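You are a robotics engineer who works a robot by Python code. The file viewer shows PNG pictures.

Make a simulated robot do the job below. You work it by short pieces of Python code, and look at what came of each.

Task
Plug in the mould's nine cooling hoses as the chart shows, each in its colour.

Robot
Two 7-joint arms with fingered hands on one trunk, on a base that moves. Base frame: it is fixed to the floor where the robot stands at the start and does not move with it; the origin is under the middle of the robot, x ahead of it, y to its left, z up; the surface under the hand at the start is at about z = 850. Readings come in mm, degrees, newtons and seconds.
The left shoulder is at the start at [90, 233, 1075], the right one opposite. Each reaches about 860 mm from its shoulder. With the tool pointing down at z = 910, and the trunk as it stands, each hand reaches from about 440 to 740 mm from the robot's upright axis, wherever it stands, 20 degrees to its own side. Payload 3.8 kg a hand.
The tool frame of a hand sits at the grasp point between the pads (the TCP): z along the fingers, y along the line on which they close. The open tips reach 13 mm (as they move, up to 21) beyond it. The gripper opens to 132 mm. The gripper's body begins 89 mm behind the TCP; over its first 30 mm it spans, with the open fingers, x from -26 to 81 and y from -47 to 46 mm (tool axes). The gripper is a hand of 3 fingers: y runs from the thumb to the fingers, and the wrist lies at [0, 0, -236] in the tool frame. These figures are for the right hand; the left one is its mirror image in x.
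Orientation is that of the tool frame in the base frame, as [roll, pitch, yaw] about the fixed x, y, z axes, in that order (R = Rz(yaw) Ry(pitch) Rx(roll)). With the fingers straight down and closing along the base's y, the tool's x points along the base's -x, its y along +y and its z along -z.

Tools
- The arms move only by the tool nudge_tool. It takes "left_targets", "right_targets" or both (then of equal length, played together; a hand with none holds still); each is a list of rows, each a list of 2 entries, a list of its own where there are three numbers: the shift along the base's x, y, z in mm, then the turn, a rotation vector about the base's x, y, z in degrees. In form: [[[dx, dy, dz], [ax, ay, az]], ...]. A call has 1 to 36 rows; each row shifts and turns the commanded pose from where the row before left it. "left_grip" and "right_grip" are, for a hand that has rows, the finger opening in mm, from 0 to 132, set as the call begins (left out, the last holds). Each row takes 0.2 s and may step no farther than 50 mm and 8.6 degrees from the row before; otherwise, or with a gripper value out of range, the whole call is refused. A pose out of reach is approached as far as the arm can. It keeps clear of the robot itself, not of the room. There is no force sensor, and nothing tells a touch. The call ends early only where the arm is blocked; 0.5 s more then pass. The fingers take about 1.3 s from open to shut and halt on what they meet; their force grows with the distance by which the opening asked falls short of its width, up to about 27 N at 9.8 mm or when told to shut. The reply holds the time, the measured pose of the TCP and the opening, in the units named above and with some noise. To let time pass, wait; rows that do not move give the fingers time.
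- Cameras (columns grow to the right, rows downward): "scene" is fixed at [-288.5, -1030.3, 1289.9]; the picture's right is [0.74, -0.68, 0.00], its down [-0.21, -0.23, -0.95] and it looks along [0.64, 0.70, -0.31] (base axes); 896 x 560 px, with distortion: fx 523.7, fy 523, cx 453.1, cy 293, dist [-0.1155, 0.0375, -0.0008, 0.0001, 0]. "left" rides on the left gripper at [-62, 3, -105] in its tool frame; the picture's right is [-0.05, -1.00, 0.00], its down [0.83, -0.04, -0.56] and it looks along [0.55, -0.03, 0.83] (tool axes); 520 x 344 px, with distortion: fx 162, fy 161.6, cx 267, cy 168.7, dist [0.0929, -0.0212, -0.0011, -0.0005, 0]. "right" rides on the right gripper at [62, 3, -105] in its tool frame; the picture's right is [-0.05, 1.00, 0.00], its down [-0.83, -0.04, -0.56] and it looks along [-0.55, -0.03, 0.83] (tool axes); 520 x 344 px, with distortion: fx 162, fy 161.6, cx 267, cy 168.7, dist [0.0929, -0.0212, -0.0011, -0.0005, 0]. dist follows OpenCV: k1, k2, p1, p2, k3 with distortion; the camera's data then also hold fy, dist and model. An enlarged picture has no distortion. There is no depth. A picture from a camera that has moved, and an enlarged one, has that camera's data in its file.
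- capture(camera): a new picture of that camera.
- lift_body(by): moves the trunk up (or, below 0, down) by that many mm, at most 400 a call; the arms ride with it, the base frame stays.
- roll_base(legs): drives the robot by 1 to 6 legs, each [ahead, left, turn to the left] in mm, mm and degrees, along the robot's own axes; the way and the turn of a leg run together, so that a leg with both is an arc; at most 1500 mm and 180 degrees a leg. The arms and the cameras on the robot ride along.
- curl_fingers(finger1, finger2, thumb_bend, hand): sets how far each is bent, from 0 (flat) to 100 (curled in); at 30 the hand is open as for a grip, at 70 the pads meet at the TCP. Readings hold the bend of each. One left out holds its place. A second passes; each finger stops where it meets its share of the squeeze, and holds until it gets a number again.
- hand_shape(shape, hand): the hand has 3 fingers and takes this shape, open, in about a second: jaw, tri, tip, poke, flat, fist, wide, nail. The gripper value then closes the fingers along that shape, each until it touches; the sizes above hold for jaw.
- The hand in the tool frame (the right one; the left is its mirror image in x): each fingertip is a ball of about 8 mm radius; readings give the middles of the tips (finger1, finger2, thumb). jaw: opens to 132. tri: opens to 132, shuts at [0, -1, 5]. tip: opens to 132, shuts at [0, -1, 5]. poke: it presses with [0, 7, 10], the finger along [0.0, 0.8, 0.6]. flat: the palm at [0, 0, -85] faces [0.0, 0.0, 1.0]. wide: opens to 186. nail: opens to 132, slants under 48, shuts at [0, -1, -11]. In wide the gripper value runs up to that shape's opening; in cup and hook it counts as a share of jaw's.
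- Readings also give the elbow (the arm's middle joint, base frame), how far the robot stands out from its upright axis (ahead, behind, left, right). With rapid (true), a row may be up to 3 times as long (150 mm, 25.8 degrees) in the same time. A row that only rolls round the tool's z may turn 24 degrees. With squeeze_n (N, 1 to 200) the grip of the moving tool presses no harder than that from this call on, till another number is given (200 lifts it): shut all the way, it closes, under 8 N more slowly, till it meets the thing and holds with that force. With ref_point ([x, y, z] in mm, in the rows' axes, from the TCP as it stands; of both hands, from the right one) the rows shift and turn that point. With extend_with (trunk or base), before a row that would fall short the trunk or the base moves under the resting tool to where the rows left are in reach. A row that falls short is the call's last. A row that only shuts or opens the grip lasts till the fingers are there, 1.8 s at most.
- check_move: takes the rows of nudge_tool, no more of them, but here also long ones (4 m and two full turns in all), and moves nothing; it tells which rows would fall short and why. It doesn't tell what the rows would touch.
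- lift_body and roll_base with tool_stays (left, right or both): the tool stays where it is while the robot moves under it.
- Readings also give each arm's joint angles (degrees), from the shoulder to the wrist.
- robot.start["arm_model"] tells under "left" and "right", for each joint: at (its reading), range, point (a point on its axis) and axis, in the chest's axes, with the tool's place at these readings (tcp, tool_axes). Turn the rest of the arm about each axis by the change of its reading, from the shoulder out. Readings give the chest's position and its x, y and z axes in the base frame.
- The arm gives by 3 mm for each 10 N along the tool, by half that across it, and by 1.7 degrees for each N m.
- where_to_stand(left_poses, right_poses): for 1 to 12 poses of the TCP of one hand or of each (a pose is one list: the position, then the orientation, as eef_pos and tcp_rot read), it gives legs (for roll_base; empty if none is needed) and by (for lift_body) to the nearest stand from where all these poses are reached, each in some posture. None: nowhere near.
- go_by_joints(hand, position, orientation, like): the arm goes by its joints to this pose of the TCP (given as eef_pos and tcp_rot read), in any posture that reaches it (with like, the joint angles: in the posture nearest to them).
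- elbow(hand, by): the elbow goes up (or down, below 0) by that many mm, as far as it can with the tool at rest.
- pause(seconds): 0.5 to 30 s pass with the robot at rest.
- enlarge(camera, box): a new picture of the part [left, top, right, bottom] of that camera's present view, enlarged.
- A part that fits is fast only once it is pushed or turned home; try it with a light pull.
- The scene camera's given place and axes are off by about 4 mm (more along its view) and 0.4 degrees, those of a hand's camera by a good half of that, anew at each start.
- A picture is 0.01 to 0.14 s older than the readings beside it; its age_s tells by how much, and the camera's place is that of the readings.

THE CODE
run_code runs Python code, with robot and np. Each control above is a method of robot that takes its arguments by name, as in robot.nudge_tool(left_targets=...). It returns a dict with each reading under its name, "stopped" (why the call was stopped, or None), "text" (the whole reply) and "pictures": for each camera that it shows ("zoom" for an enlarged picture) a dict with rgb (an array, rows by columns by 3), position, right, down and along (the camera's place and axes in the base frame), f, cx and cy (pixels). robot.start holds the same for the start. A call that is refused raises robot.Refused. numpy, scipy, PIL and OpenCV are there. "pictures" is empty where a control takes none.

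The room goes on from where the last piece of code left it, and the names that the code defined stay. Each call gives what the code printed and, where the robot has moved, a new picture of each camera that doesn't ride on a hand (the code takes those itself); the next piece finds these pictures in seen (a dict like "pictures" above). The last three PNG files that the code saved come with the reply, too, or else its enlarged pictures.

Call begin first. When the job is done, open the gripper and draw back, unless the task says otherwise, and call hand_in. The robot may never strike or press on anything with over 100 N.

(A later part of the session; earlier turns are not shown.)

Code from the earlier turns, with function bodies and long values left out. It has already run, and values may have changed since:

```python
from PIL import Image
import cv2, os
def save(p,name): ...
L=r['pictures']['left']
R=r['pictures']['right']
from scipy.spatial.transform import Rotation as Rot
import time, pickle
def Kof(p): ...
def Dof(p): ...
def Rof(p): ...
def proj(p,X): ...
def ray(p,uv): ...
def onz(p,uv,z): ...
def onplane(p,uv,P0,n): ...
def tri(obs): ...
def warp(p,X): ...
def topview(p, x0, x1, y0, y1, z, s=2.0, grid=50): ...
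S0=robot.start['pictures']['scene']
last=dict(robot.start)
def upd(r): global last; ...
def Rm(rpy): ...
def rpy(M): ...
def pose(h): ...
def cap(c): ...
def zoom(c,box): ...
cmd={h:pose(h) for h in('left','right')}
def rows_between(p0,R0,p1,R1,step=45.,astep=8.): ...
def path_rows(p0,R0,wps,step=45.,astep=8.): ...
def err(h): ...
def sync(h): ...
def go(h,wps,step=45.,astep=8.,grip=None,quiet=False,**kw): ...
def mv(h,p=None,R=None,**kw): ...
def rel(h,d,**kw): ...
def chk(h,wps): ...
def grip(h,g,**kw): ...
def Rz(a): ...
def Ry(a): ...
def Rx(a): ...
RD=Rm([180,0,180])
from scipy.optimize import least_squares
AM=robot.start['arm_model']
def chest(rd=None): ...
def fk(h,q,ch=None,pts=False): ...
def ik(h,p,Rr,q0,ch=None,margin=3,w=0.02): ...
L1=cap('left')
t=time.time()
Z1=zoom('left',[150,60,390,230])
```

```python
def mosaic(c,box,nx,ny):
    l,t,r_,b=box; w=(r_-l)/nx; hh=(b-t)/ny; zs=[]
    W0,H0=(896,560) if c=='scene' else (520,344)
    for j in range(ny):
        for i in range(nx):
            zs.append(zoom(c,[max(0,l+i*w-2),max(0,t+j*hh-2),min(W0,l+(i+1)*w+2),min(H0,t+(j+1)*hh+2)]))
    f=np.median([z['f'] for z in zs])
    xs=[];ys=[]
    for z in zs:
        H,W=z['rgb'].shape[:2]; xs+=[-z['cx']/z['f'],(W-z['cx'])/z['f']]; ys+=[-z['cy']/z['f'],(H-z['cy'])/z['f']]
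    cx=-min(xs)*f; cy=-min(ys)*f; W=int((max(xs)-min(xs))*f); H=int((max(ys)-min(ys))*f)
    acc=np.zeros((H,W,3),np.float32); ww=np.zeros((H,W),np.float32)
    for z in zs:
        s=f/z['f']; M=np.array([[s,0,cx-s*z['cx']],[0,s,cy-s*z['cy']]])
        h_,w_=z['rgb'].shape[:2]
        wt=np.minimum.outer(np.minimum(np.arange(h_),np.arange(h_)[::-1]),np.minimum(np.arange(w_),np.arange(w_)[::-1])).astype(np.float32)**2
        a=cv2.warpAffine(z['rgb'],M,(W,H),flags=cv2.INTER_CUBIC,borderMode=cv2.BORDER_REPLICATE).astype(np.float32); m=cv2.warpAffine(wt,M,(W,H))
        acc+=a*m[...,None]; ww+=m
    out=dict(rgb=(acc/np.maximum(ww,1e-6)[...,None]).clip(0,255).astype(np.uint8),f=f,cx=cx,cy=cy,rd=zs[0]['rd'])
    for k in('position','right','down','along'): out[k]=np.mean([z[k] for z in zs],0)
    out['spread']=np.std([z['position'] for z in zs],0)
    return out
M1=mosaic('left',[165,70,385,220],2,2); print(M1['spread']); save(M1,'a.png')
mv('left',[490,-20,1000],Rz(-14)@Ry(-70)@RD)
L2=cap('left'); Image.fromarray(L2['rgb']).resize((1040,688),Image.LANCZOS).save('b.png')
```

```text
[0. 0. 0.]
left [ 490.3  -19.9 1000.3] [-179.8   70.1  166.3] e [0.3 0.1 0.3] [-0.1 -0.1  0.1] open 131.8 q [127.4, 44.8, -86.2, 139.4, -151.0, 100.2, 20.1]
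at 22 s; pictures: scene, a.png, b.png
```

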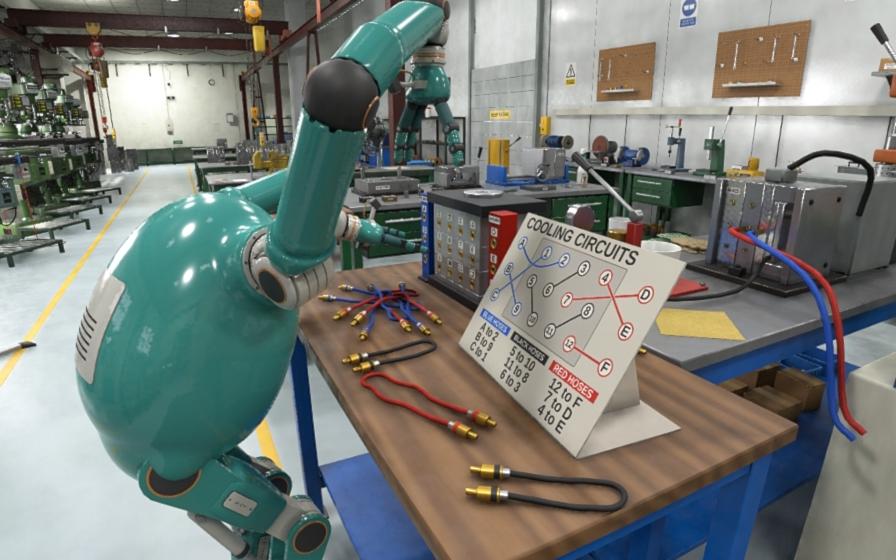

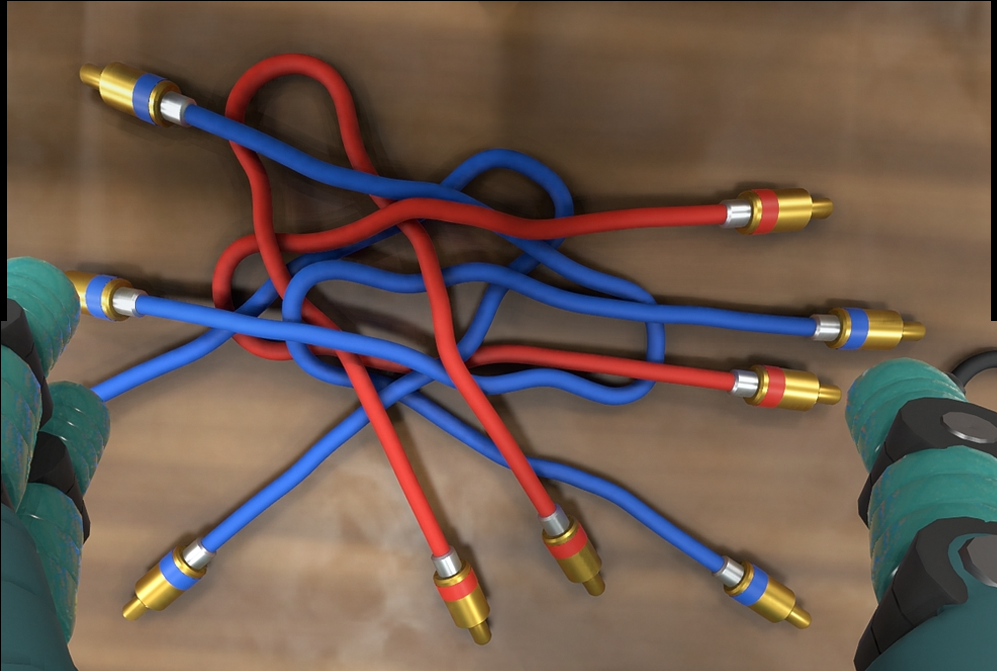

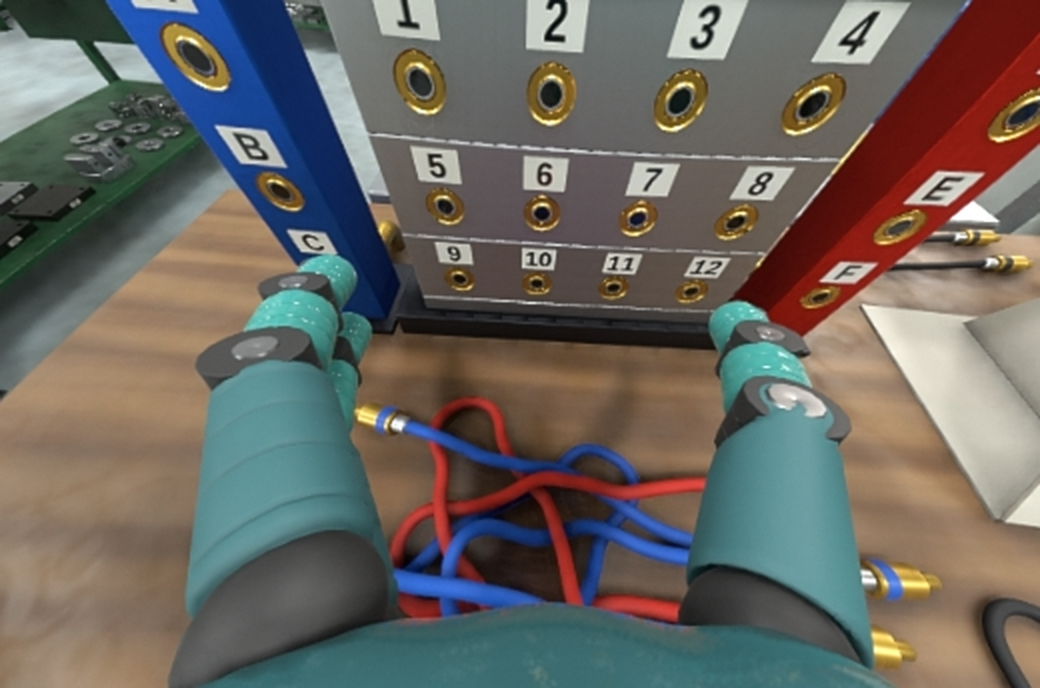

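```python
VL=[]
VL.append(mosaic('left',[60,0,520,180],3,2))
for p,Rr in [([530,-70,1010],Rz(-14)@Ry(-80)@RD),([520,40,1020],Rz(-25)@Ry(-75)@RD),([500,-60,1040],Rz(-5)@Ry(-65)@RD),([500,-20,960],Rz(-14)@Ry(-70)@RD)]:
    t=chk('left',[(p,Rr)])
    if t.startswith('every'):
        mv('left',p,Rr); VL.append(mosaic('left',[60,0,520,210],3,2))
    else: print(t)
for i,n in zip([0,1,2],'abc'): save(VL[i],n+'.png')
print([v['rgb'].shape for v in VL])
```

```text
left [ 527.5  -68.7 1012.2] [-180.    80.1  166.1] e [-2.5  1.3  2.2] [-0.  -0.1  0.1] open 131.8 q [134.9, 36.2, -97.4, 128.0, -159.5, 97.2, 27.3]
left hand would fall short: row 1 (row 1: joint 4, 5 at its end (1 is at the shoulder); short by 13.0 mm and 1.0 degrees; another posture of the arm reaches the last pose; with extend_with the robot looks for a place from which the rows are in reach)
left fingertips at the last pose, as now bent (base frame): [[558.0, 104.0, 1030.0], [553.0, 106.0, 1007.0], [492.0, -30.0, 1019.0]]
left [ 500.4  -60.5 1039.5] [-179.4   65.1  175.6] e [ 0.4 -0.5 -0.5] [-0.3 -0.1  0.1] open 131.8 q [142.7, 36.1, -86.2, 124.2, -129.3, 99.1, 24.8]
left [499.9 -22.1 962.2] [-179.4   70.   166.2] e [-0.1 -2.1  2.2] [-0.2  0.  -0.4] open 131.8 q [133.3, 42.7, -99.7, 137.8, -154.6, 95.1, 30.1]
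[(675, 1551, 3), (678, 1483, 3), (678, 1483, 3), (678, 1483, 3)]
at 25 s; pictures: scene, a.png, b.png, c.png
```

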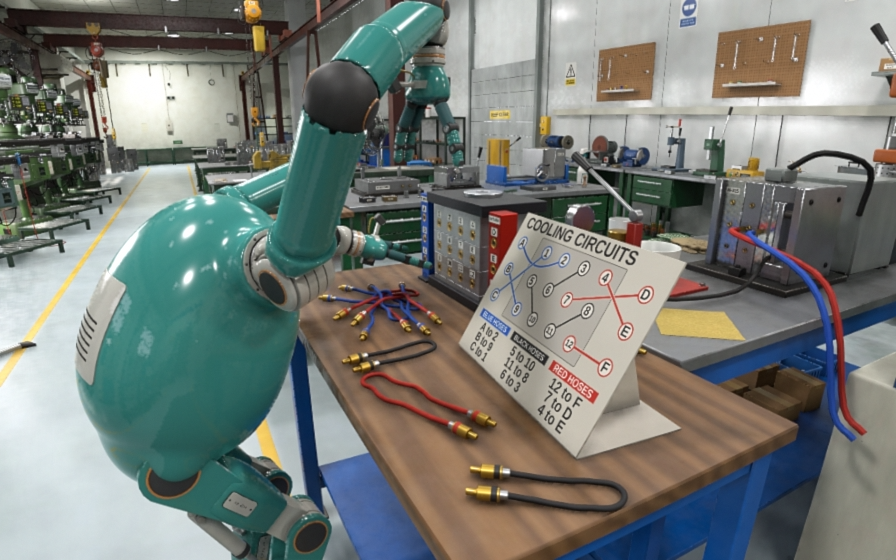

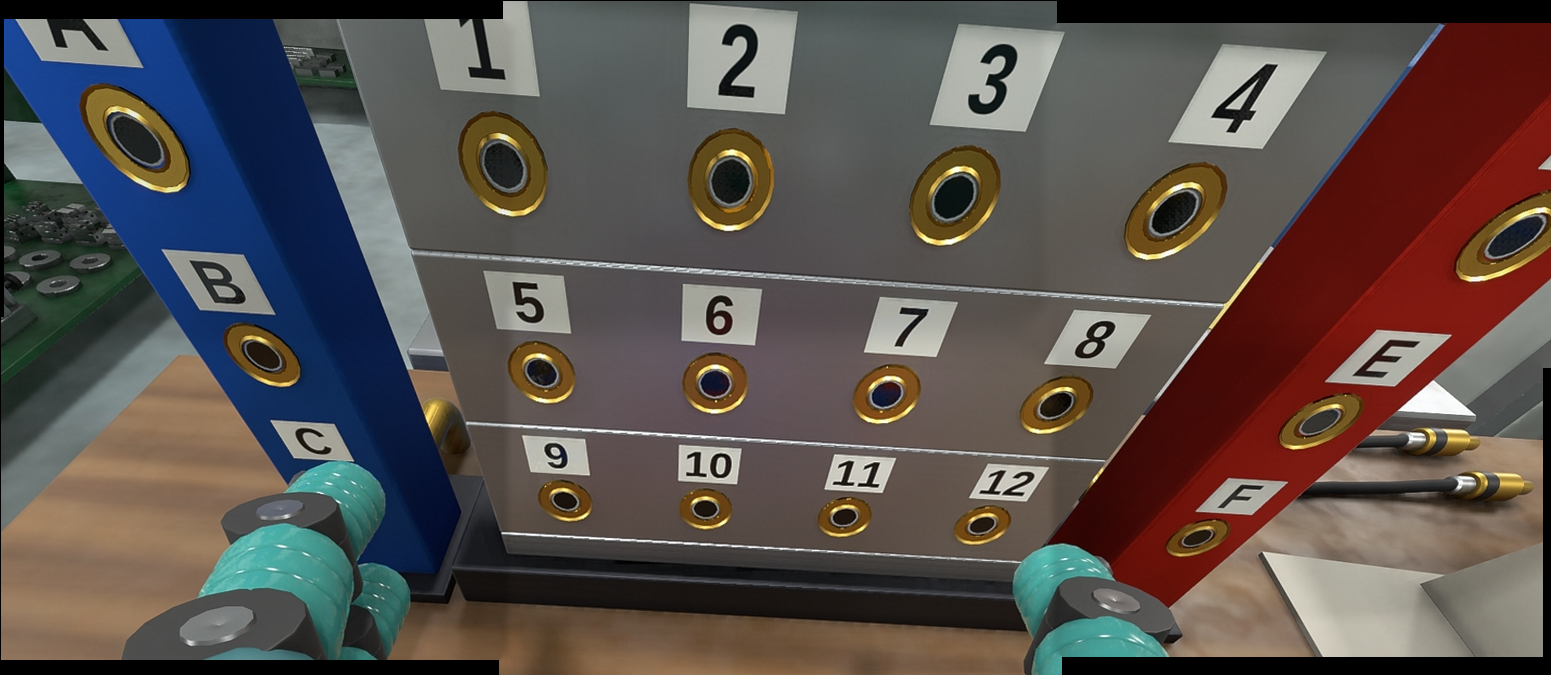

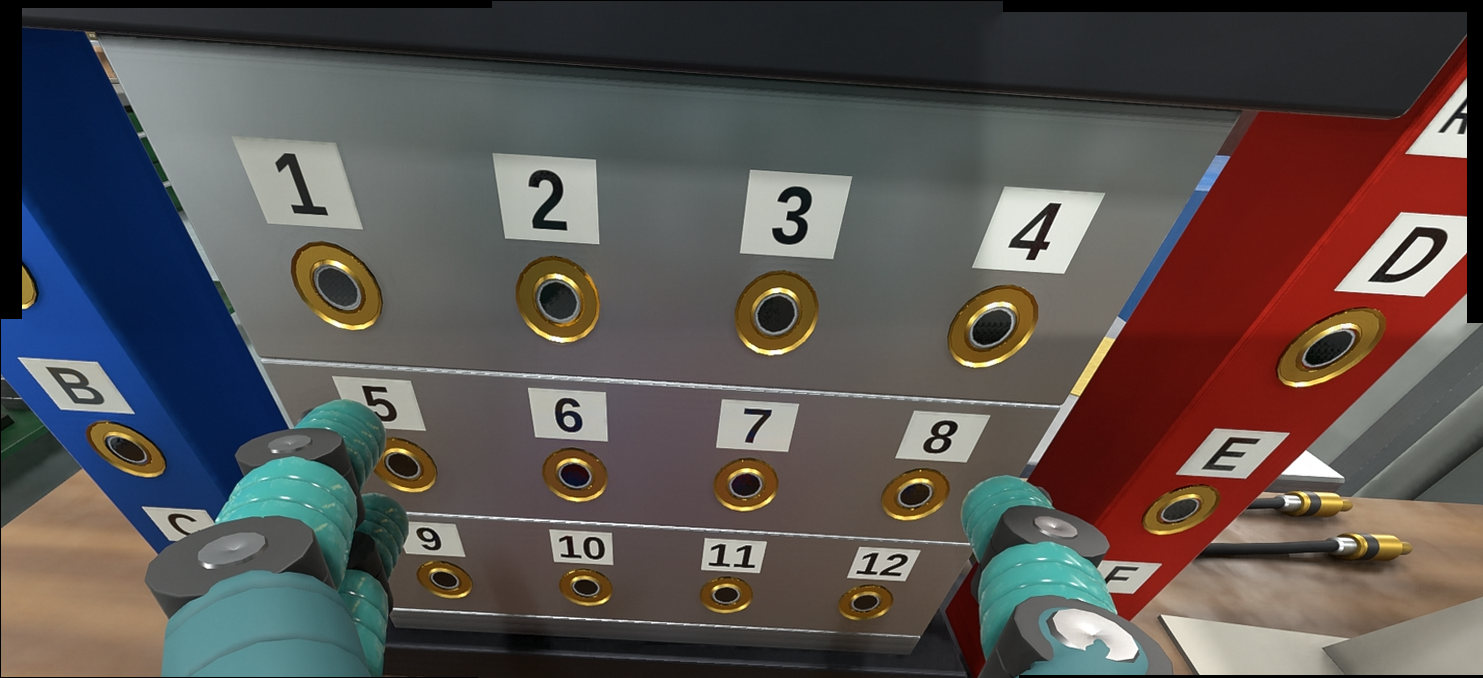

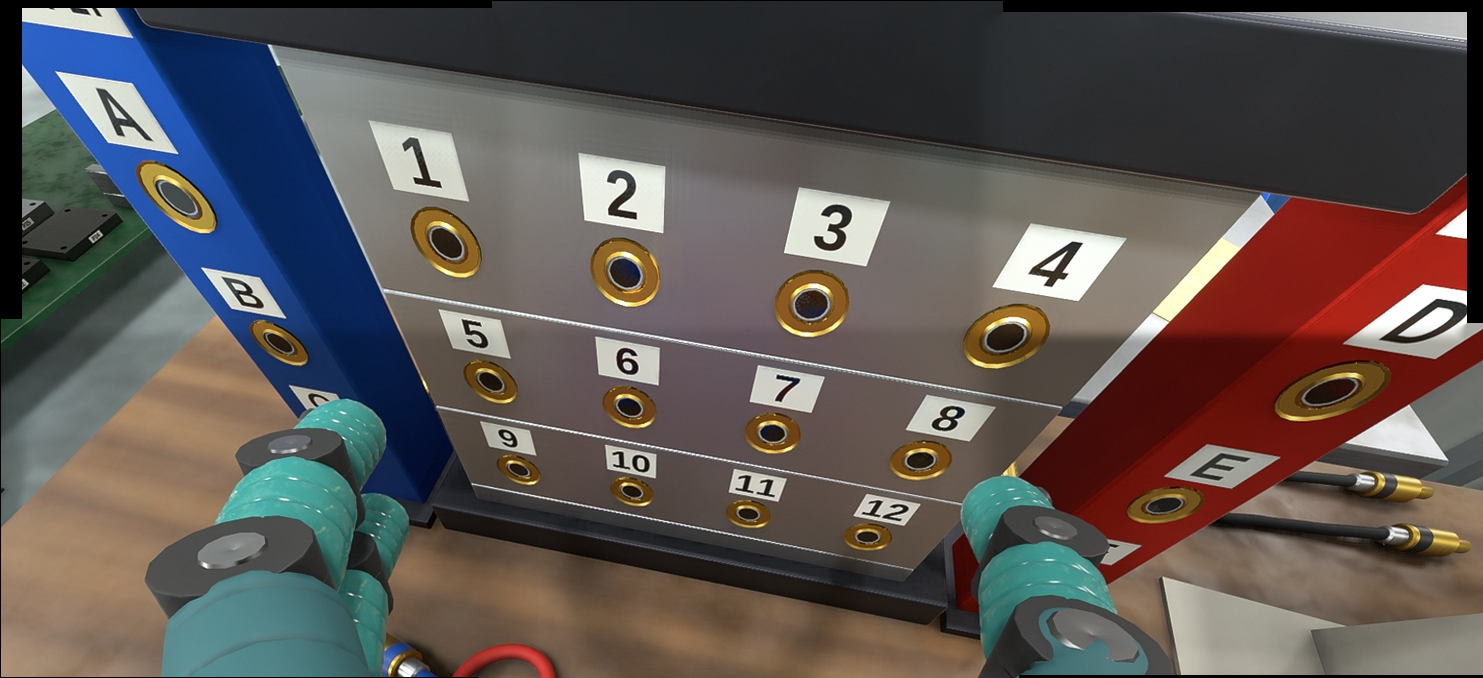

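```python
o0={'A':(135,140),'B':(262,355),'1':(503,165),'2':(731,181),'3':(954,197),'4':(1175,212),'5':(542,373),'6':(715,384),'7':(886,395),'8':(1056,405),'9':(565,501),'10':(706,509),'11':(844,517),'12':(982,525),'D':(1517,237),'E':(1321,421),'F':(1198,538)}
o1={'B':(126,450),'1':(337,287),'2':(558,300),'3':(776,314),'4':(992,327),'6':(575,475),'7':(746,485),'8':(915,495),'9':(444,580),'10':(586,587),'11':(726,595),'12':(866,603),'D':(1331,348),'E':(1181,510)}
o2={'A':(176,197),'B':(279,343),'1':(446,243),'2':(625,273),'3':(811,304),'4':(1006,337),'5':(490,382),'6':(629,407),'7':(772,433),'8':(920,460),'9':(518,469),'10':(632,491),'11':(748,514),'12':(867,537),'D':(1332,391),'E':(1164,505)}
PP={}
for k in o0:
    ob=[(v,o[k]) for v,o in zip(VL,[o0,o1,o2]) if k in o]
    if len(ob)>1:
        X,res=tri(ob); PP[k]=X; print(k,X,res)
save(VL[3],'a.png')
for v in VL:
    print(v['position'], v['rd'].keys())
```

```text
A [ 636.   101.9 1034.1] [0.5 0.5]
B [636.7 102.3 972.1] [1.  1.4 0.5]
1 [ 610.4    8.7 1033.8] [1.3 1.4 0.2]
2 [ 593.5  -49.8 1034.5] [1.1 1.4 0.3]
3 [ 577.1 -107.3 1034.9] [1.1 1.6 0.6]
4 [ 560.6 -164.1 1035.6] [1.2 1.7 0.7]
5 [609.4   8.3 974.8] [0. 0.]
6 [593.9 -49.9 974.1] [0.7 1.3 0.7]
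7 [ 577.4 -107.5  975. ] [0.7 1.4 1. ]
8 [ 560.6 -163.8  976.5] [0.9 1.7 1.2]
9 [610.9   8.7 912.3] [0.6 1.5 1. ]
10 [593.8 -50.1 914.2] [0.5 1.3 1. ]
11 [ 577.  -107.2  915.8] [0.5 1.3 1. ]
12 [ 560.1 -163.5  917.8] [0.5 1.4 1.2]
D [ 536.3 -254.9 1035.7] [1.4 1.7 1.1]
E [ 535.1 -251.9  978.1] [1.2 1.8 1.3]
[ 415.3    3.2 1095.2] dict_keys(['stopped', '3.65 times; it has an f, cx and cy of its own'])
[ 438.6  -43.3 1091. ] dict_keys(['stopped', '3.44 times; it has an f, cx and cy of its own'])
[ 432.2  -50.  1140.2] dict_keys(['stopped', '3.44 times; it has an f, cx and cy of its own'])
[ 426.1    1.8 1055. ] dict_keys(['stopped', '3.44 times; it has an f, cx and cy of its own'])
at 25 s; pictures: a.png
```

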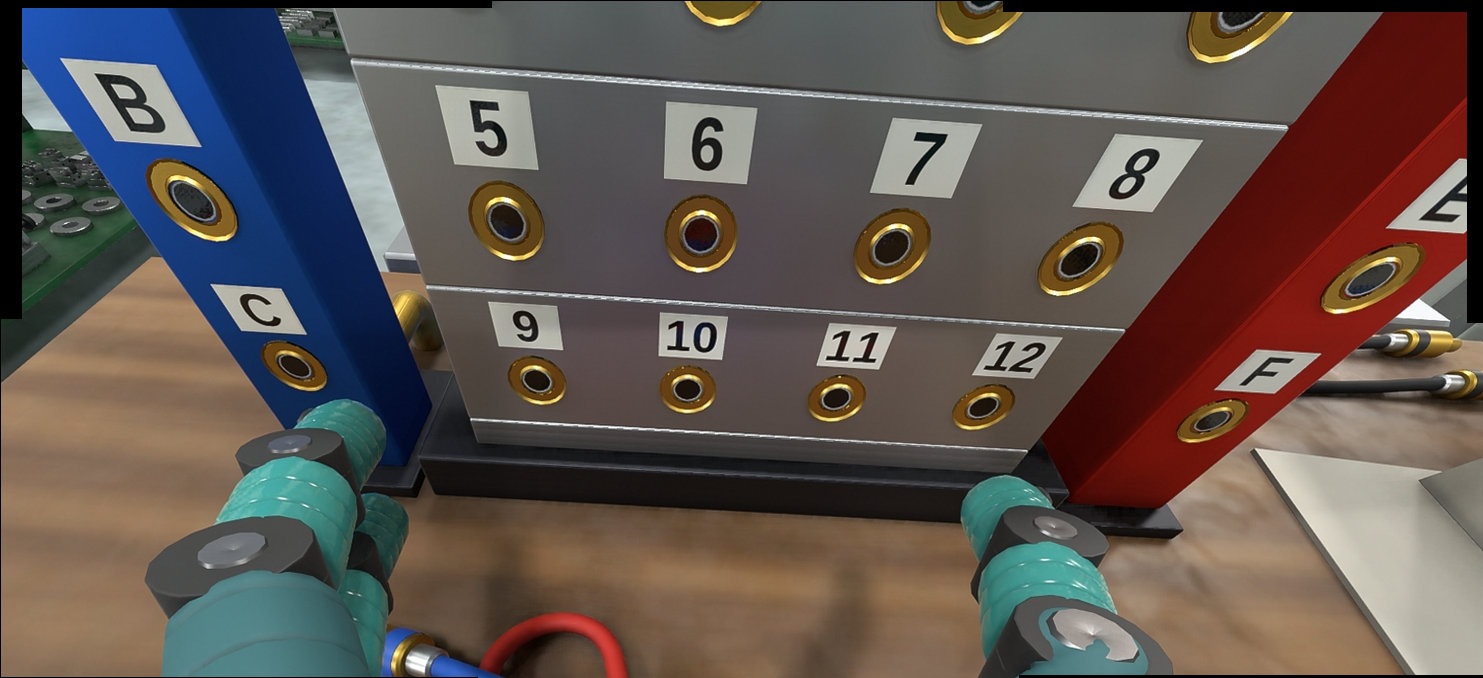

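```python
PN={}
for i in range(12): PN[str(i+1)]=np.array([-90+60*(i%4),60-60*(i//4)],float)
for i,k in enumerate('ABC'): PN[k]=np.array([-185.,60-60*i])
for i,k in enumerate('DEF'): PN[k]=np.array([185.,60-60*i])
MO=dict(o=np.array([585.5,-78.6,975.]),yaw=-16.1)
def max_():
    a=np.radians(MO['yaw']); n=np.array([np.cos(a),np.sin(a),0]); u=np.array([np.sin(a),-np.cos(a),0]); return n,u,np.array([0,0,1.])
def mpt(u_,w_,d=0):
    n,u,w=max_(); return MO['o']+np.multiply.outer(u_,u)+np.multiply.outer(w_,w)+np.multiply.outer(d,n)
def port(k): return mpt(*PN[k])
def tom(X):
    n,u,w=max_(); D=np.asarray(X)-MO['o']; return np.stack([D@n,D@u,D@w],-1)
def facepatch(p,k,half=18,s=6):
    g=(np.arange(2*half*s+1)-half*s)/s
    U,W=np.meshgrid(PN[k][0]+g,PN[k][1]-g)
    return warp(p,mpt(U,W,0*U))
rowsim=[]
for v in VL:
    rowsim.append(np.hstack([facepatch(v,k) for k in['A','B','1','6','11','4','E']]))
Image.fromarray(np.vstack(rowsim)).save('a.png')
```

```text
at 25 s; pictures: a.png
```

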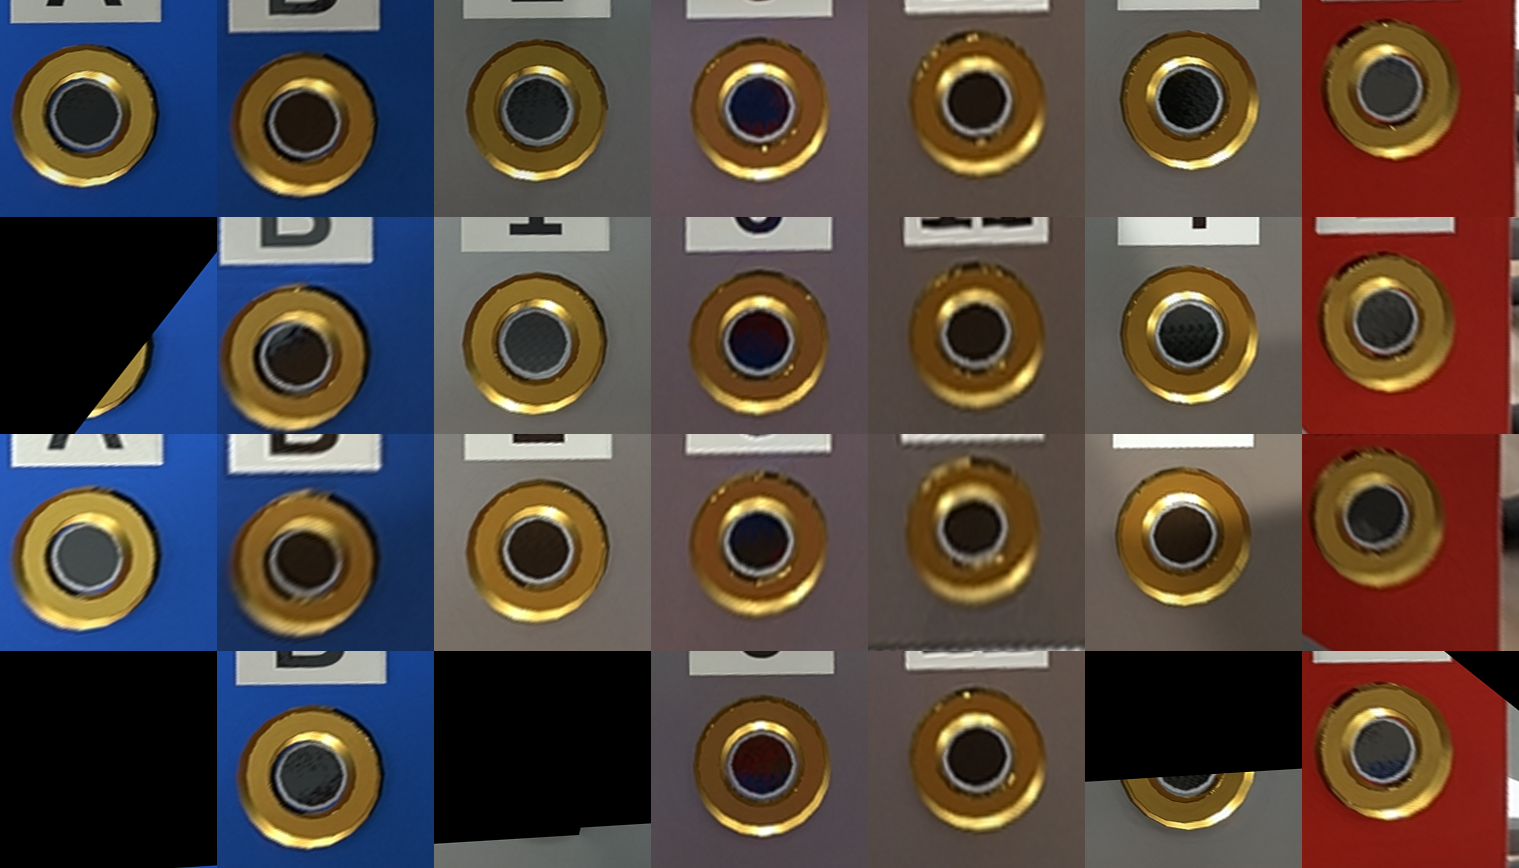

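```python
def _tmpl(s=6,R=12):
    g=(np.arange(2*R*s+1)-R*s)/s; r=np.hypot(*np.meshgrid(g,g))
    def ann(a,b): m=((r>=a)&(r<b)).astype(np.float32); return m/m.sum()
    return ann(4.9,5.7)-0.5*ann(3.4,4.5)-0.5*ann(6.2,7.5), ann(7.5,10.3)-ann(0,4.3)
T_ring,T_gold=_tmpl()
def findport(p,k,half=21,s=6):
    im=facepatch(p,k,half,s).astype(np.float32)
    B=im[...,2]; gold=np.minimum(im[...,0],im[...,1]*1.4)-im[...,2]
    a=cv2.matchTemplate(B,T_ring,cv2.TM_CCORR); b=cv2.matchTemplate(np.clip(gold,0,90),T_gold,cv2.TM_CCORR)
    sc=a+0.5*b; j,i=np.unravel_index(np.argmax(sc),sc.shape)
    if i in(0,sc.shape[1]-1) or j in(0,sc.shape[0]-1): return None
    di=0.5*(sc[j,i-1]-sc[j,i+1])/(sc[j,i-1]-2*sc[j,i]+sc[j,i+1]); dj=0.5*(sc[j-1,i]-sc[j+1,i])/(sc[j-1,i]-2*sc[j,i]+sc[j+1,i])
    c=(sc.shape[0]-1)/2; du=(i+di-c)/s; dw=-(j+dj-c)/s
    if a[j,i]<20 or b[j,i]<45: return None
    R=12*s; blk=(im[j:j+2*R+1,i:i+2*R+1].sum(-1)<3).mean()
    if blk>0.08: return None
    return proj(p,mpt(PN[k][0]+du,PN[k][1]+dw)),np.array([du,dw]),a[j,i],b[j,i]
def findports(p,keys=None):
    out={}
    for k in (keys or PN):
        uv=proj(p,port(k))
        if not np.all(np.isfinite(uv)) or uv[0]<0 or uv[1]<0 or uv[0]>p['rgb'].shape[1] or uv[1]>p['rgb'].shape[0]: continue
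        r=findport(p,k)
        if r: out[k]=r
    return out
for v in VL:
    v['ports']=findports(v); print({k:(tuple(np.round(r[1],1)),int(r[2]),int(r[3])) for k,r in v['ports'].items()}.__repr__().replace('np.float64',''))
topview(M1,340,460,-250,-130,860,8,10).save('a.png')
for c in ['1','2']: pass
print(tri([(M1,(831,207)),(L,(786/2,117/2))]), tri([(M1,(925,331)),(L,(790/2,230/2))]), tri([(M1,(124,616)),(R,(921/2,139/2))]))
```

```text
{'1': (((-0.8), (-0.1)), 61, 71), '2': (((-0.1), (0.4)), 66, 70), '3': (((-0.1), (1.0)), 75, 69), '4': (((-0.9), (1.6)), 86, 80), '5': (((-0.6), (-0.7)), 72, 78), '6': (((0.0), (0.3)), 77, 68), '7': (((-0.1), (1.3)), 88, 79), '8': (((-0.9), (2.2)), 86, 68), '9': (((-0.5), (-1.2)), 80, 59), '10': (((0.1), (0.1)), 88, 62), '11': (((0.0), (1.5)), 92, 63), '12': (((-0.9), (2.8)), 92, 65), 'A': (((-3.7), (-1.1)), 50, 88), 'B': (((-3.3), (-2.3)), 62, 65), 'E': (((-3.6), (3.7)), 56, 77), 'F': (((-3.7), (4.8)), 65, 58)}
{'1': (((-1.1), (-2.9)), 60, 89), '2': (((-0.0), (-2.3)), 70, 72), '3': (((0.0), (-1.8)), 82, 76), '4': (((-0.9), (-1.2)), 93, 85), '5': (((-1.0), (-3.4)), 66, 48), '6': (((-0.1), (-2.4)), 76, 61), '7': (((-0.1), (-1.4)), 80, 67), '8': (((-1.0), (-0.4)), 87, 65), '9': (((-1.1), (-4.0)), 70, 56), '10': (((-0.1), (-2.5)), 80, 57), '11': (((-0.1), (-1.0)), 82, 57), '12': (((-1.0), (0.3)), 70, 57), 'B': (((-4.8), (-5.0)), 66, 77), 'D': (((-4.3), (-0.4)), 80, 85), 'E': (((-4.3), (1.1)), 60, 81)}
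{'1': (((-0.6), (-1.1)), 96, 69), '2': (((-0.1), (-0.2)), 93, 84), '3': (((-0.5), (0.6)), 98, 74), '4': (((-1.9), (1.5)), 97, 61), '5': (((-0.5), (-0.9)), 73, 60), '6': (((-0.1), (0.4)), 92, 63), '7': (((-0.6), (1.6)), 94, 66), '8': (((-2.0), (2.8)), 99, 63), '9': (((-0.6), (-0.6)), 69, 52), '10': (((-0.2), (1.0)), 81, 55), '11': (((-0.7), (2.6)), 81, 57), '12': (((-2.2), (4.3)), 82, 58), 'A': (((-3.4), (-2.4)), 73, 89), 'B': (((-3.2), (-2.9)), 64, 67), 'D': (((-5.7), (2.7)), 63, 61), 'E': (((-5.9), (4.7)), 52, 75)}
{'5': (((0.1), (-1.5)), 63, 63), '6': (((0.4), (-0.8)), 67, 54), '7': (((-0.1), (-0.0)), 71, 53), '8': (((-1.3), (0.7)), 84, 70), '9': (((0.2), (-1.7)), 82, 55), '10': (((0.5), (-0.5)), 85, 58), '11': (((0.0), (0.6)), 88, 60), '12': (((-1.3), (1.7)), 85, 62), 'B': (((-2.3), (-2.8)), 61, 89), 'C': (((-2.1), (-3.6)), 65, 59), 'E': (((-4.8), (1.8)), 63, 82), 'F': (((-4.9), (3.4)), 52, 73)}
(array([ 431. , -206.5,  852.3]), array([0.3, 0.3])) (array([ 367.6, -243.6,  850.1]), array([0.1, 0.1])) (array([309. , 150.9, 850.4]), array([1.2, 1.2]))
at 25 s; pictures: a.png
```

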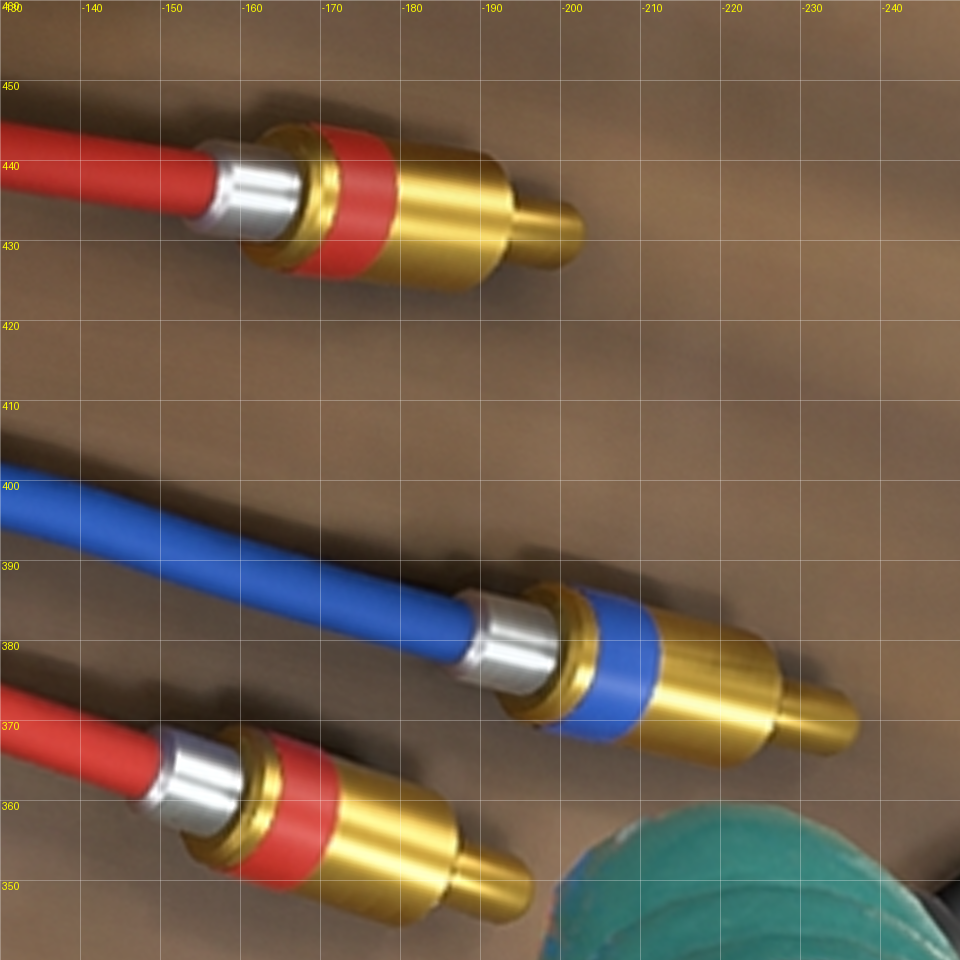

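```python
mv('left',[450,-10,1060],Rz(-14)@Ry(-45)@RD)
r=upd(robot.lift_body(by=110)); print(r['text'])
sync('left');sync('right')
def Rgrasp(h,yaw,theta,roll=0):
    # plug axis horizontal with heading yaw; tool z at angle theta below the plug axis; camera at the hose side
    B=RD if h=='right' else Rz(180)@RD
    return Rz(yaw)@Rx(roll)@Ry(-(90-theta))@B
rng=np.random.default_rng(0)
def iks(h,p,Rr,n=12,ch=None):
    rg=np.array(AM[h]['range']); out=[]
    for i in range(n):
        q0=rg[:,0]+(rg[:,1]-rg[:,0])*rng.uniform(.15,.85,7)
        q,e=ik(h,p,Rr,q0,ch,w=0.003)
        if e<1.5:
            P=fk(h,q,ch,True)[2]; out.append((np.min(np.minimum(q-rg[:,0],rg[:,1]-q)),q,P[3]))
    out.sort(key=lambda t:-t[0]); return out
for h in('right','left'):
    for k in['C','10','3','F']:
        o=iks(h,port(k)-22*max_()[0],Rgrasp(h,-16,68))
        print(h,k,len(o)); 
        for m,q,e in o[:2]: print('   ',round(m),q,e)
```

```text
left [ 448.7  -12.6 1060.4] [179.7  45.  165.8] e [-1.3 -2.6  0.4] [ 0.2 -0.1  0. ] open 131.8 q [148.6, 53.5, -79.4, 129.0, -100.7, 84.4, 7.4]
time_s: 28.4
left_eef_pos: [451.1, -10.1, 1166.2]
left_tcp_rot: [179.8, 44.7, 166.1]
left_opening: 131.8
left_shape: jaw
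left_bend: [30.0, 30.0, 30.0]
left_fingertips: [[-12.6, 73.7, 4.1], [11.8, 73.9, 4.9], [-0.2, -74.9, 4.0]]
left_joint angles: [112.7, 46.4, -65.7, 121.3, -110.5, 90.0, -3.4]
left_elbow: [321.3, 327.0, 1311.0]
right_eef_pos: [309.7, -313.0, 1339.4]
right_tcp_rot: [-180.0, -0.3, 180.0]
right_opening: 131.8
right_shape: jaw
right_bend: [30.0, 30.0, 30.0]
right_fingertips: [[11.4, 72.8, 5.0], [-11.7, 73.1, 4.7], [0.7, -75.4, 3.9]]
right_joint angles: [7.5, 147.2, 29.2, 82.4, -31.6, 110.4, 113.0]
right_elbow: [54.9, -404.5, 1450.3]
trunk travel left (down, up): [-474.0, 7.0]
robot x, y, heading: [4.0, -1.0, -0.1]
stands out: [493.0, 280.0, 385.0, 482.0]
chest position: [-9.2, -0.3, 1177.6]
chest axes: [[0.9868, 0.0001, -0.1617], [-0.0001, 1.0, 0.0], [0.1617, 0.0, 0.9868]]
right C 10
    17 [105.8  -5.7 -97.1  22.6  92.1 -70.5 -21.4] [ 310.3  -68.1 1176.6]
    16 [  98.1   -7.2  -60.4   22.5 -126.8   78.4  156.1] [ 309.5  -70.8 1153.7]
right 10 8
    24 [ 83.   28.9 -64.3  82.   55.3 -90.8  -7.3] [ 347.1 -283.1 1122.7]
    24 [ 82.5  28.6 -63.4  82.   54.6 -91.3  -7.7] [ 346.5 -282.6 1119.6]
right 3 6
    29 [103.3  46.9 -77.9  93.4  79.3 -86.2  -4.8] [ 333.2 -342.4 1257.5]
    27 [101.9  46.6 -75.9  93.3  78.2 -87.5  -5.1] [ 334.3 -342.9 1250.9]
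right F 10
    33 [ 107.7   66.6 -111.5  111.3   72.9  -56.4   -0. ] [ 273.9 -434.6 1282.7]
    33 [ 76.3  66.9 -69.7 111.3  63.8 -78.4  -9.4] [ 259.1 -469.5 1173.9]
left C 8
    49 [ 87.7  44.  -76.1  80.6  73.6 -66.2 -47.5] [ 335.2  353.1 1171. ]
    40 [  85.1   43.3  -71.8   80.6 -108.9   68.8  131.6] [ 334.   353.7 1158.4]
left 10 8
    48 [106.5  26.2 -98.6  76.5  84.8 -56.5 -28.6] [ 355.2  229.5 1234.5]
    36 [ 86.3  23.4 -66.7  76.3  60.6 -78.6 -36. ] [ 351.8  247.2 1130.4]
left 3 9
    41 [112.2  22.  -82.9  70.8  87.  -73.7 -31.7] [ 347.2  195.  1267.6]
    30 [102.2  19.  -66.   70.6  72.1 -85.4 -33.9] [ 354.7  195.8 1214.3]
left F 8
    11 [108.  -12.3 -87.2  34.7  83.9 -66.8 -33.4] [ 287.2   34.  1180.4]
    10 [105.3 -12.6 -80.3  34.7  76.  -69.4 -34. ] [ 288.    35.9 1170.7]
at 28 s; pictures: scene
```

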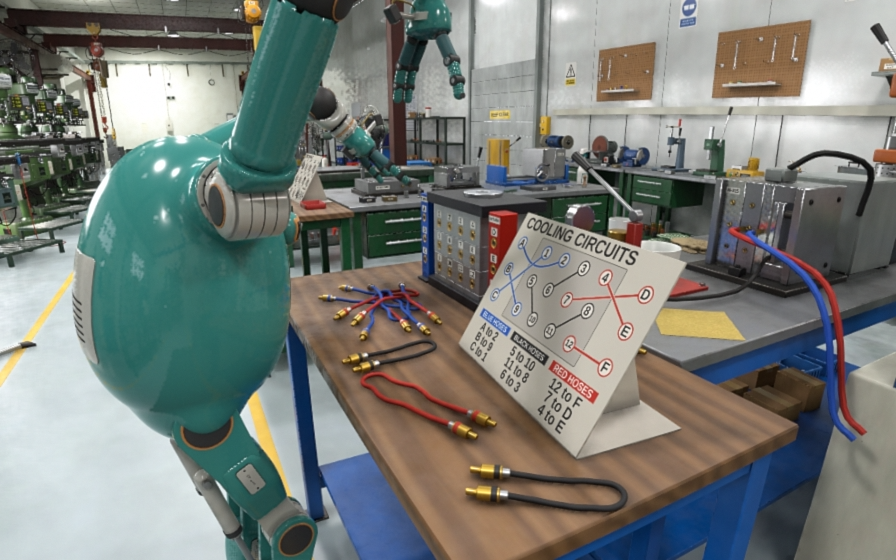

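```python
def gj(h,p,Rr,like=None):
    a=dict(hand=h,position=[float(x) for x in p],orientation=[float(x) for x in rpy(Rr)])
    if like is not None: a['like']=[float(x) for x in like]
    r=upd(robot.go_by_joints(**a)); 
    extra=[l for l in r['text'].split('\n') if not l.startswith(('time_s','left_','right_','trunk travel','robot x','stands out','chest ','left joints allow','right joints allow'))]
    if extra: print('NOTE',extra)
    cmd[h]=(np.array(p,float),Rr); e,ea=err(h)
    if np.linalg.norm(e)>8 or np.linalg.norm(ea)>4: sync(h)
    print(h,pose(h)[0],e,ea,last[h+'_joint angles'])
print(chk('left',[([430,200,1250],None),([400,420,1250],None)]))
pL=[400,420,1200]; RL=Rgrasp('left',10,50)
o=iks('left',pL,RL)
for m,q,e in o[:5]: print('   ',round(m),q,e)
pR=[380,-380,1280]; RR=Rgrasp('right',0,50)
o=iks('right',pR,RR)
for m,q,e in o[:5]: print('   ',round(m),q,e)
```

```text
every row is in reach
left fingertips at the last pose, as now bent (base frame): [[428.0, 489.0, 1259.0], [412.0, 493.0, 1242.0], [383.0, 347.0, 1251.0]]
    22 [ -4.7  99.9  50.5 122.3 -90.9  87.5 137.1] [  38.3  556.7 1247.4]
    18 [ 19.4  93.2  32.8 123.5  85.8 -96.8 -43.2] [  68.2  559.8 1211.9]
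    18 [ 67.4 126.4 -35.9 126.3 -79.2  64.4 134.7] [ -18.   518.5 1338.9]
    16 [107.3 119.6 -69.5 127.9  93.4 -75.7 -43.6] [   5.8  542.1 1294.2]
    16 [128.3 119.  -89.  128.2  90.5 -79.3 -43.5] [  14.2  546.8 1280.1]
    25 [ 71.1 120.3 -21.  118.7 111.1 -79.8 -54.7] [   4.5 -527.7 1328.4]
    25 [ 71.3 120.2 -21.2 118.7 111.  -79.9 -54.7] [   4.8 -527.9 1328. ]
    25 [-22.6 107.8  78.6 114.1 102.4 -90.1 -51.6] [  40.4 -542.3 1294.1]
    23 [  7.  106.9  50.9 115.  -77.   91.9 128.9] [  47.8 -544.2 1287.9]
    23 [  9.5 106.8  48.7 115.1 -77.   92.2 129. ] [  48.7 -544.5 1287.2]
at 28 s; pictures: scene
```

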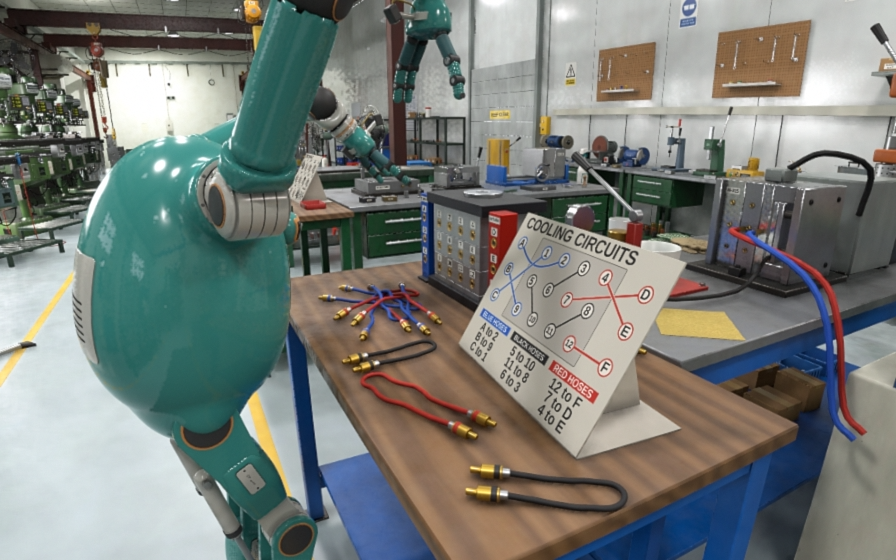

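```python
go('left',[([450,200,1260],None),([480,330,1280],None)])
pL=np.array([480,330,1280.]); RL=Rgrasp('left',0,50)
q,e=ik('left',pL,RL,[90,70,-60,100,85,-80,-40]); print(q,e)
gj('left',pL,RL,q)
pR=np.array([480,-330,1320.]); RR=Rgrasp('right',0,50)
q,e=ik('right',pR,RR,[90,70,-60,100,85,-80,-40]); print(q,e)
try: gj('right',pR,RR,q)
except robot.Refused as ex: print(ex)
```

```text
left [ 480.1  329.8 1282.3] [-179.9   45.   165.9] e [ 0.1 -0.2  2.3] [-0.3 -0.2 -0.4] open 131.8 q [95.2, 99.3, -45.6, 109.5, -79.9, 77.3, -63.1]
[101.8  92.  -48.4 109.1  91.9 -91.  -45.9] 0.002597730931641783
left [ 479.2  330.1 1280.4] [-0.8  0.1  0.4] [-0.2 -0.   0. ] [105.0, 93.1, -51.5, 109.1, 92.9, -90.0, -46.0]
[108.2  88.3 -47.5 102.3  92.1 -97.7 -48.4] 0.002783805583772211
right [ 480.5 -330.1 1319.4] [ 0.5 -0.1 -0.6] [-0.  -0.2 -0.2] [105.7, 87.8, -45.9, 102.4, 91.3, -97.7, -48.4]
at 41 s; pictures: scene
```

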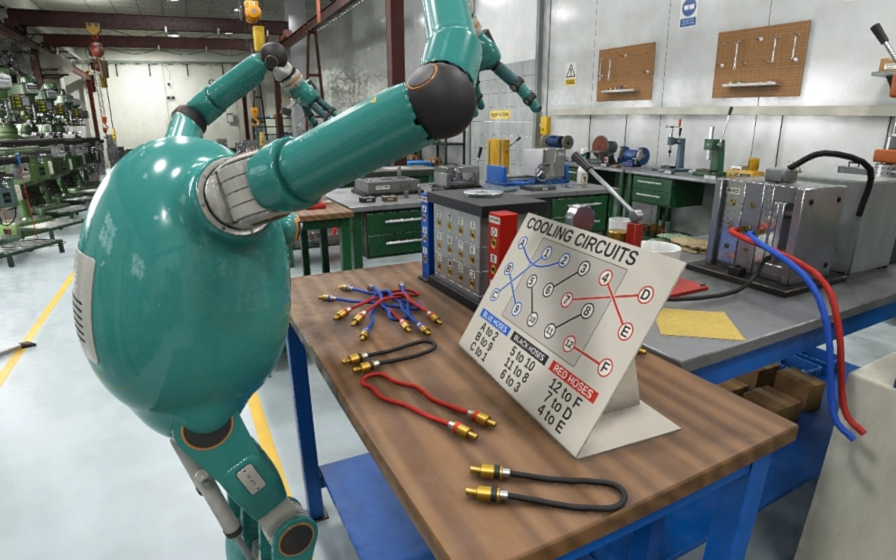

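```python
CH={}
for k,a,b in [('TL',(528,212),(247.5,221)),('BL',(457,345),(268.5,115.5)),('BR',(577,459),(93.5,55))]:
    X,res=tri([(S0,a),(R,b)]); CH[k]=X; print(k,X,res,tom(X))
CH['TR']=CH['BR']+CH['TL']-CH['BL']; print(CH['TR'],proj(S0,CH['TR']))
pR=[600,-430,1260]
print(chk('right',[(pR,Rgrasp('right',-16,95))]))
mv('right',pR,Rgrasp('right',-16,95))
R2=cap('right'); Image.fromarray(R2['rgb'][::-1,::-1]).resize((1040,688),Image.LANCZOS).save('a.png')
topview(R2,300,800,-800,-100,855,1.5).save('b.png')
```

```text
TL [ 520.3 -366.4 1122.6] [4.6 4.6] [ 17.1 294.6 147.6]
BL [ 380.2 -313.7  863.2] [0.8 0.8] [-132.   282.8 -111.8]
BR [ 235.5 -705.5  861.3] [2.2 2.2] [-162.4  699.4 -113.7]
[ 375.5 -758.1 1120.7] [685.7 264. ]
right hand would fall short: row 1 (row 1: joint 6 at its end (1 is at the shoulder); short by 41.0 mm and 12.0 degrees; no clear posture reaches the last pose from here; it does with the base 200.0 mm ahead and 0.0 to the left; it does with the tool turned by [-8.0, -29.0, 0.0] degrees about the base axes; with extend_with the robot looks for a place from which the rows are in reach)
right fingertips at the last pose, as now bent (base frame): [[608.0, -355.0, 1256.0], [631.0, -362.0, 1254.0], [579.0, -502.0, 1256.0]]
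NOTE ['right hand out of reach, approached as far as the arm can: row 5 (row 5: joint 6 at its end (1 is at the shoulder); short by 14.0 mm and 4.0 degrees)']
!! off right [-31.9  24.1  13.9] [ -1.5 -11.1   4. ]
right [ 568.1 -405.9 1273.9] [178.8   6.1 168. ] e [-31.9  24.1  13.9] [ -1.5 -11.1   4. ] open 131.8 q [123.3, 52.5, -77.1, 18.4, 89.5, -114.4, -85.1]
at 43 s; pictures: scene, a.png, b.png
```

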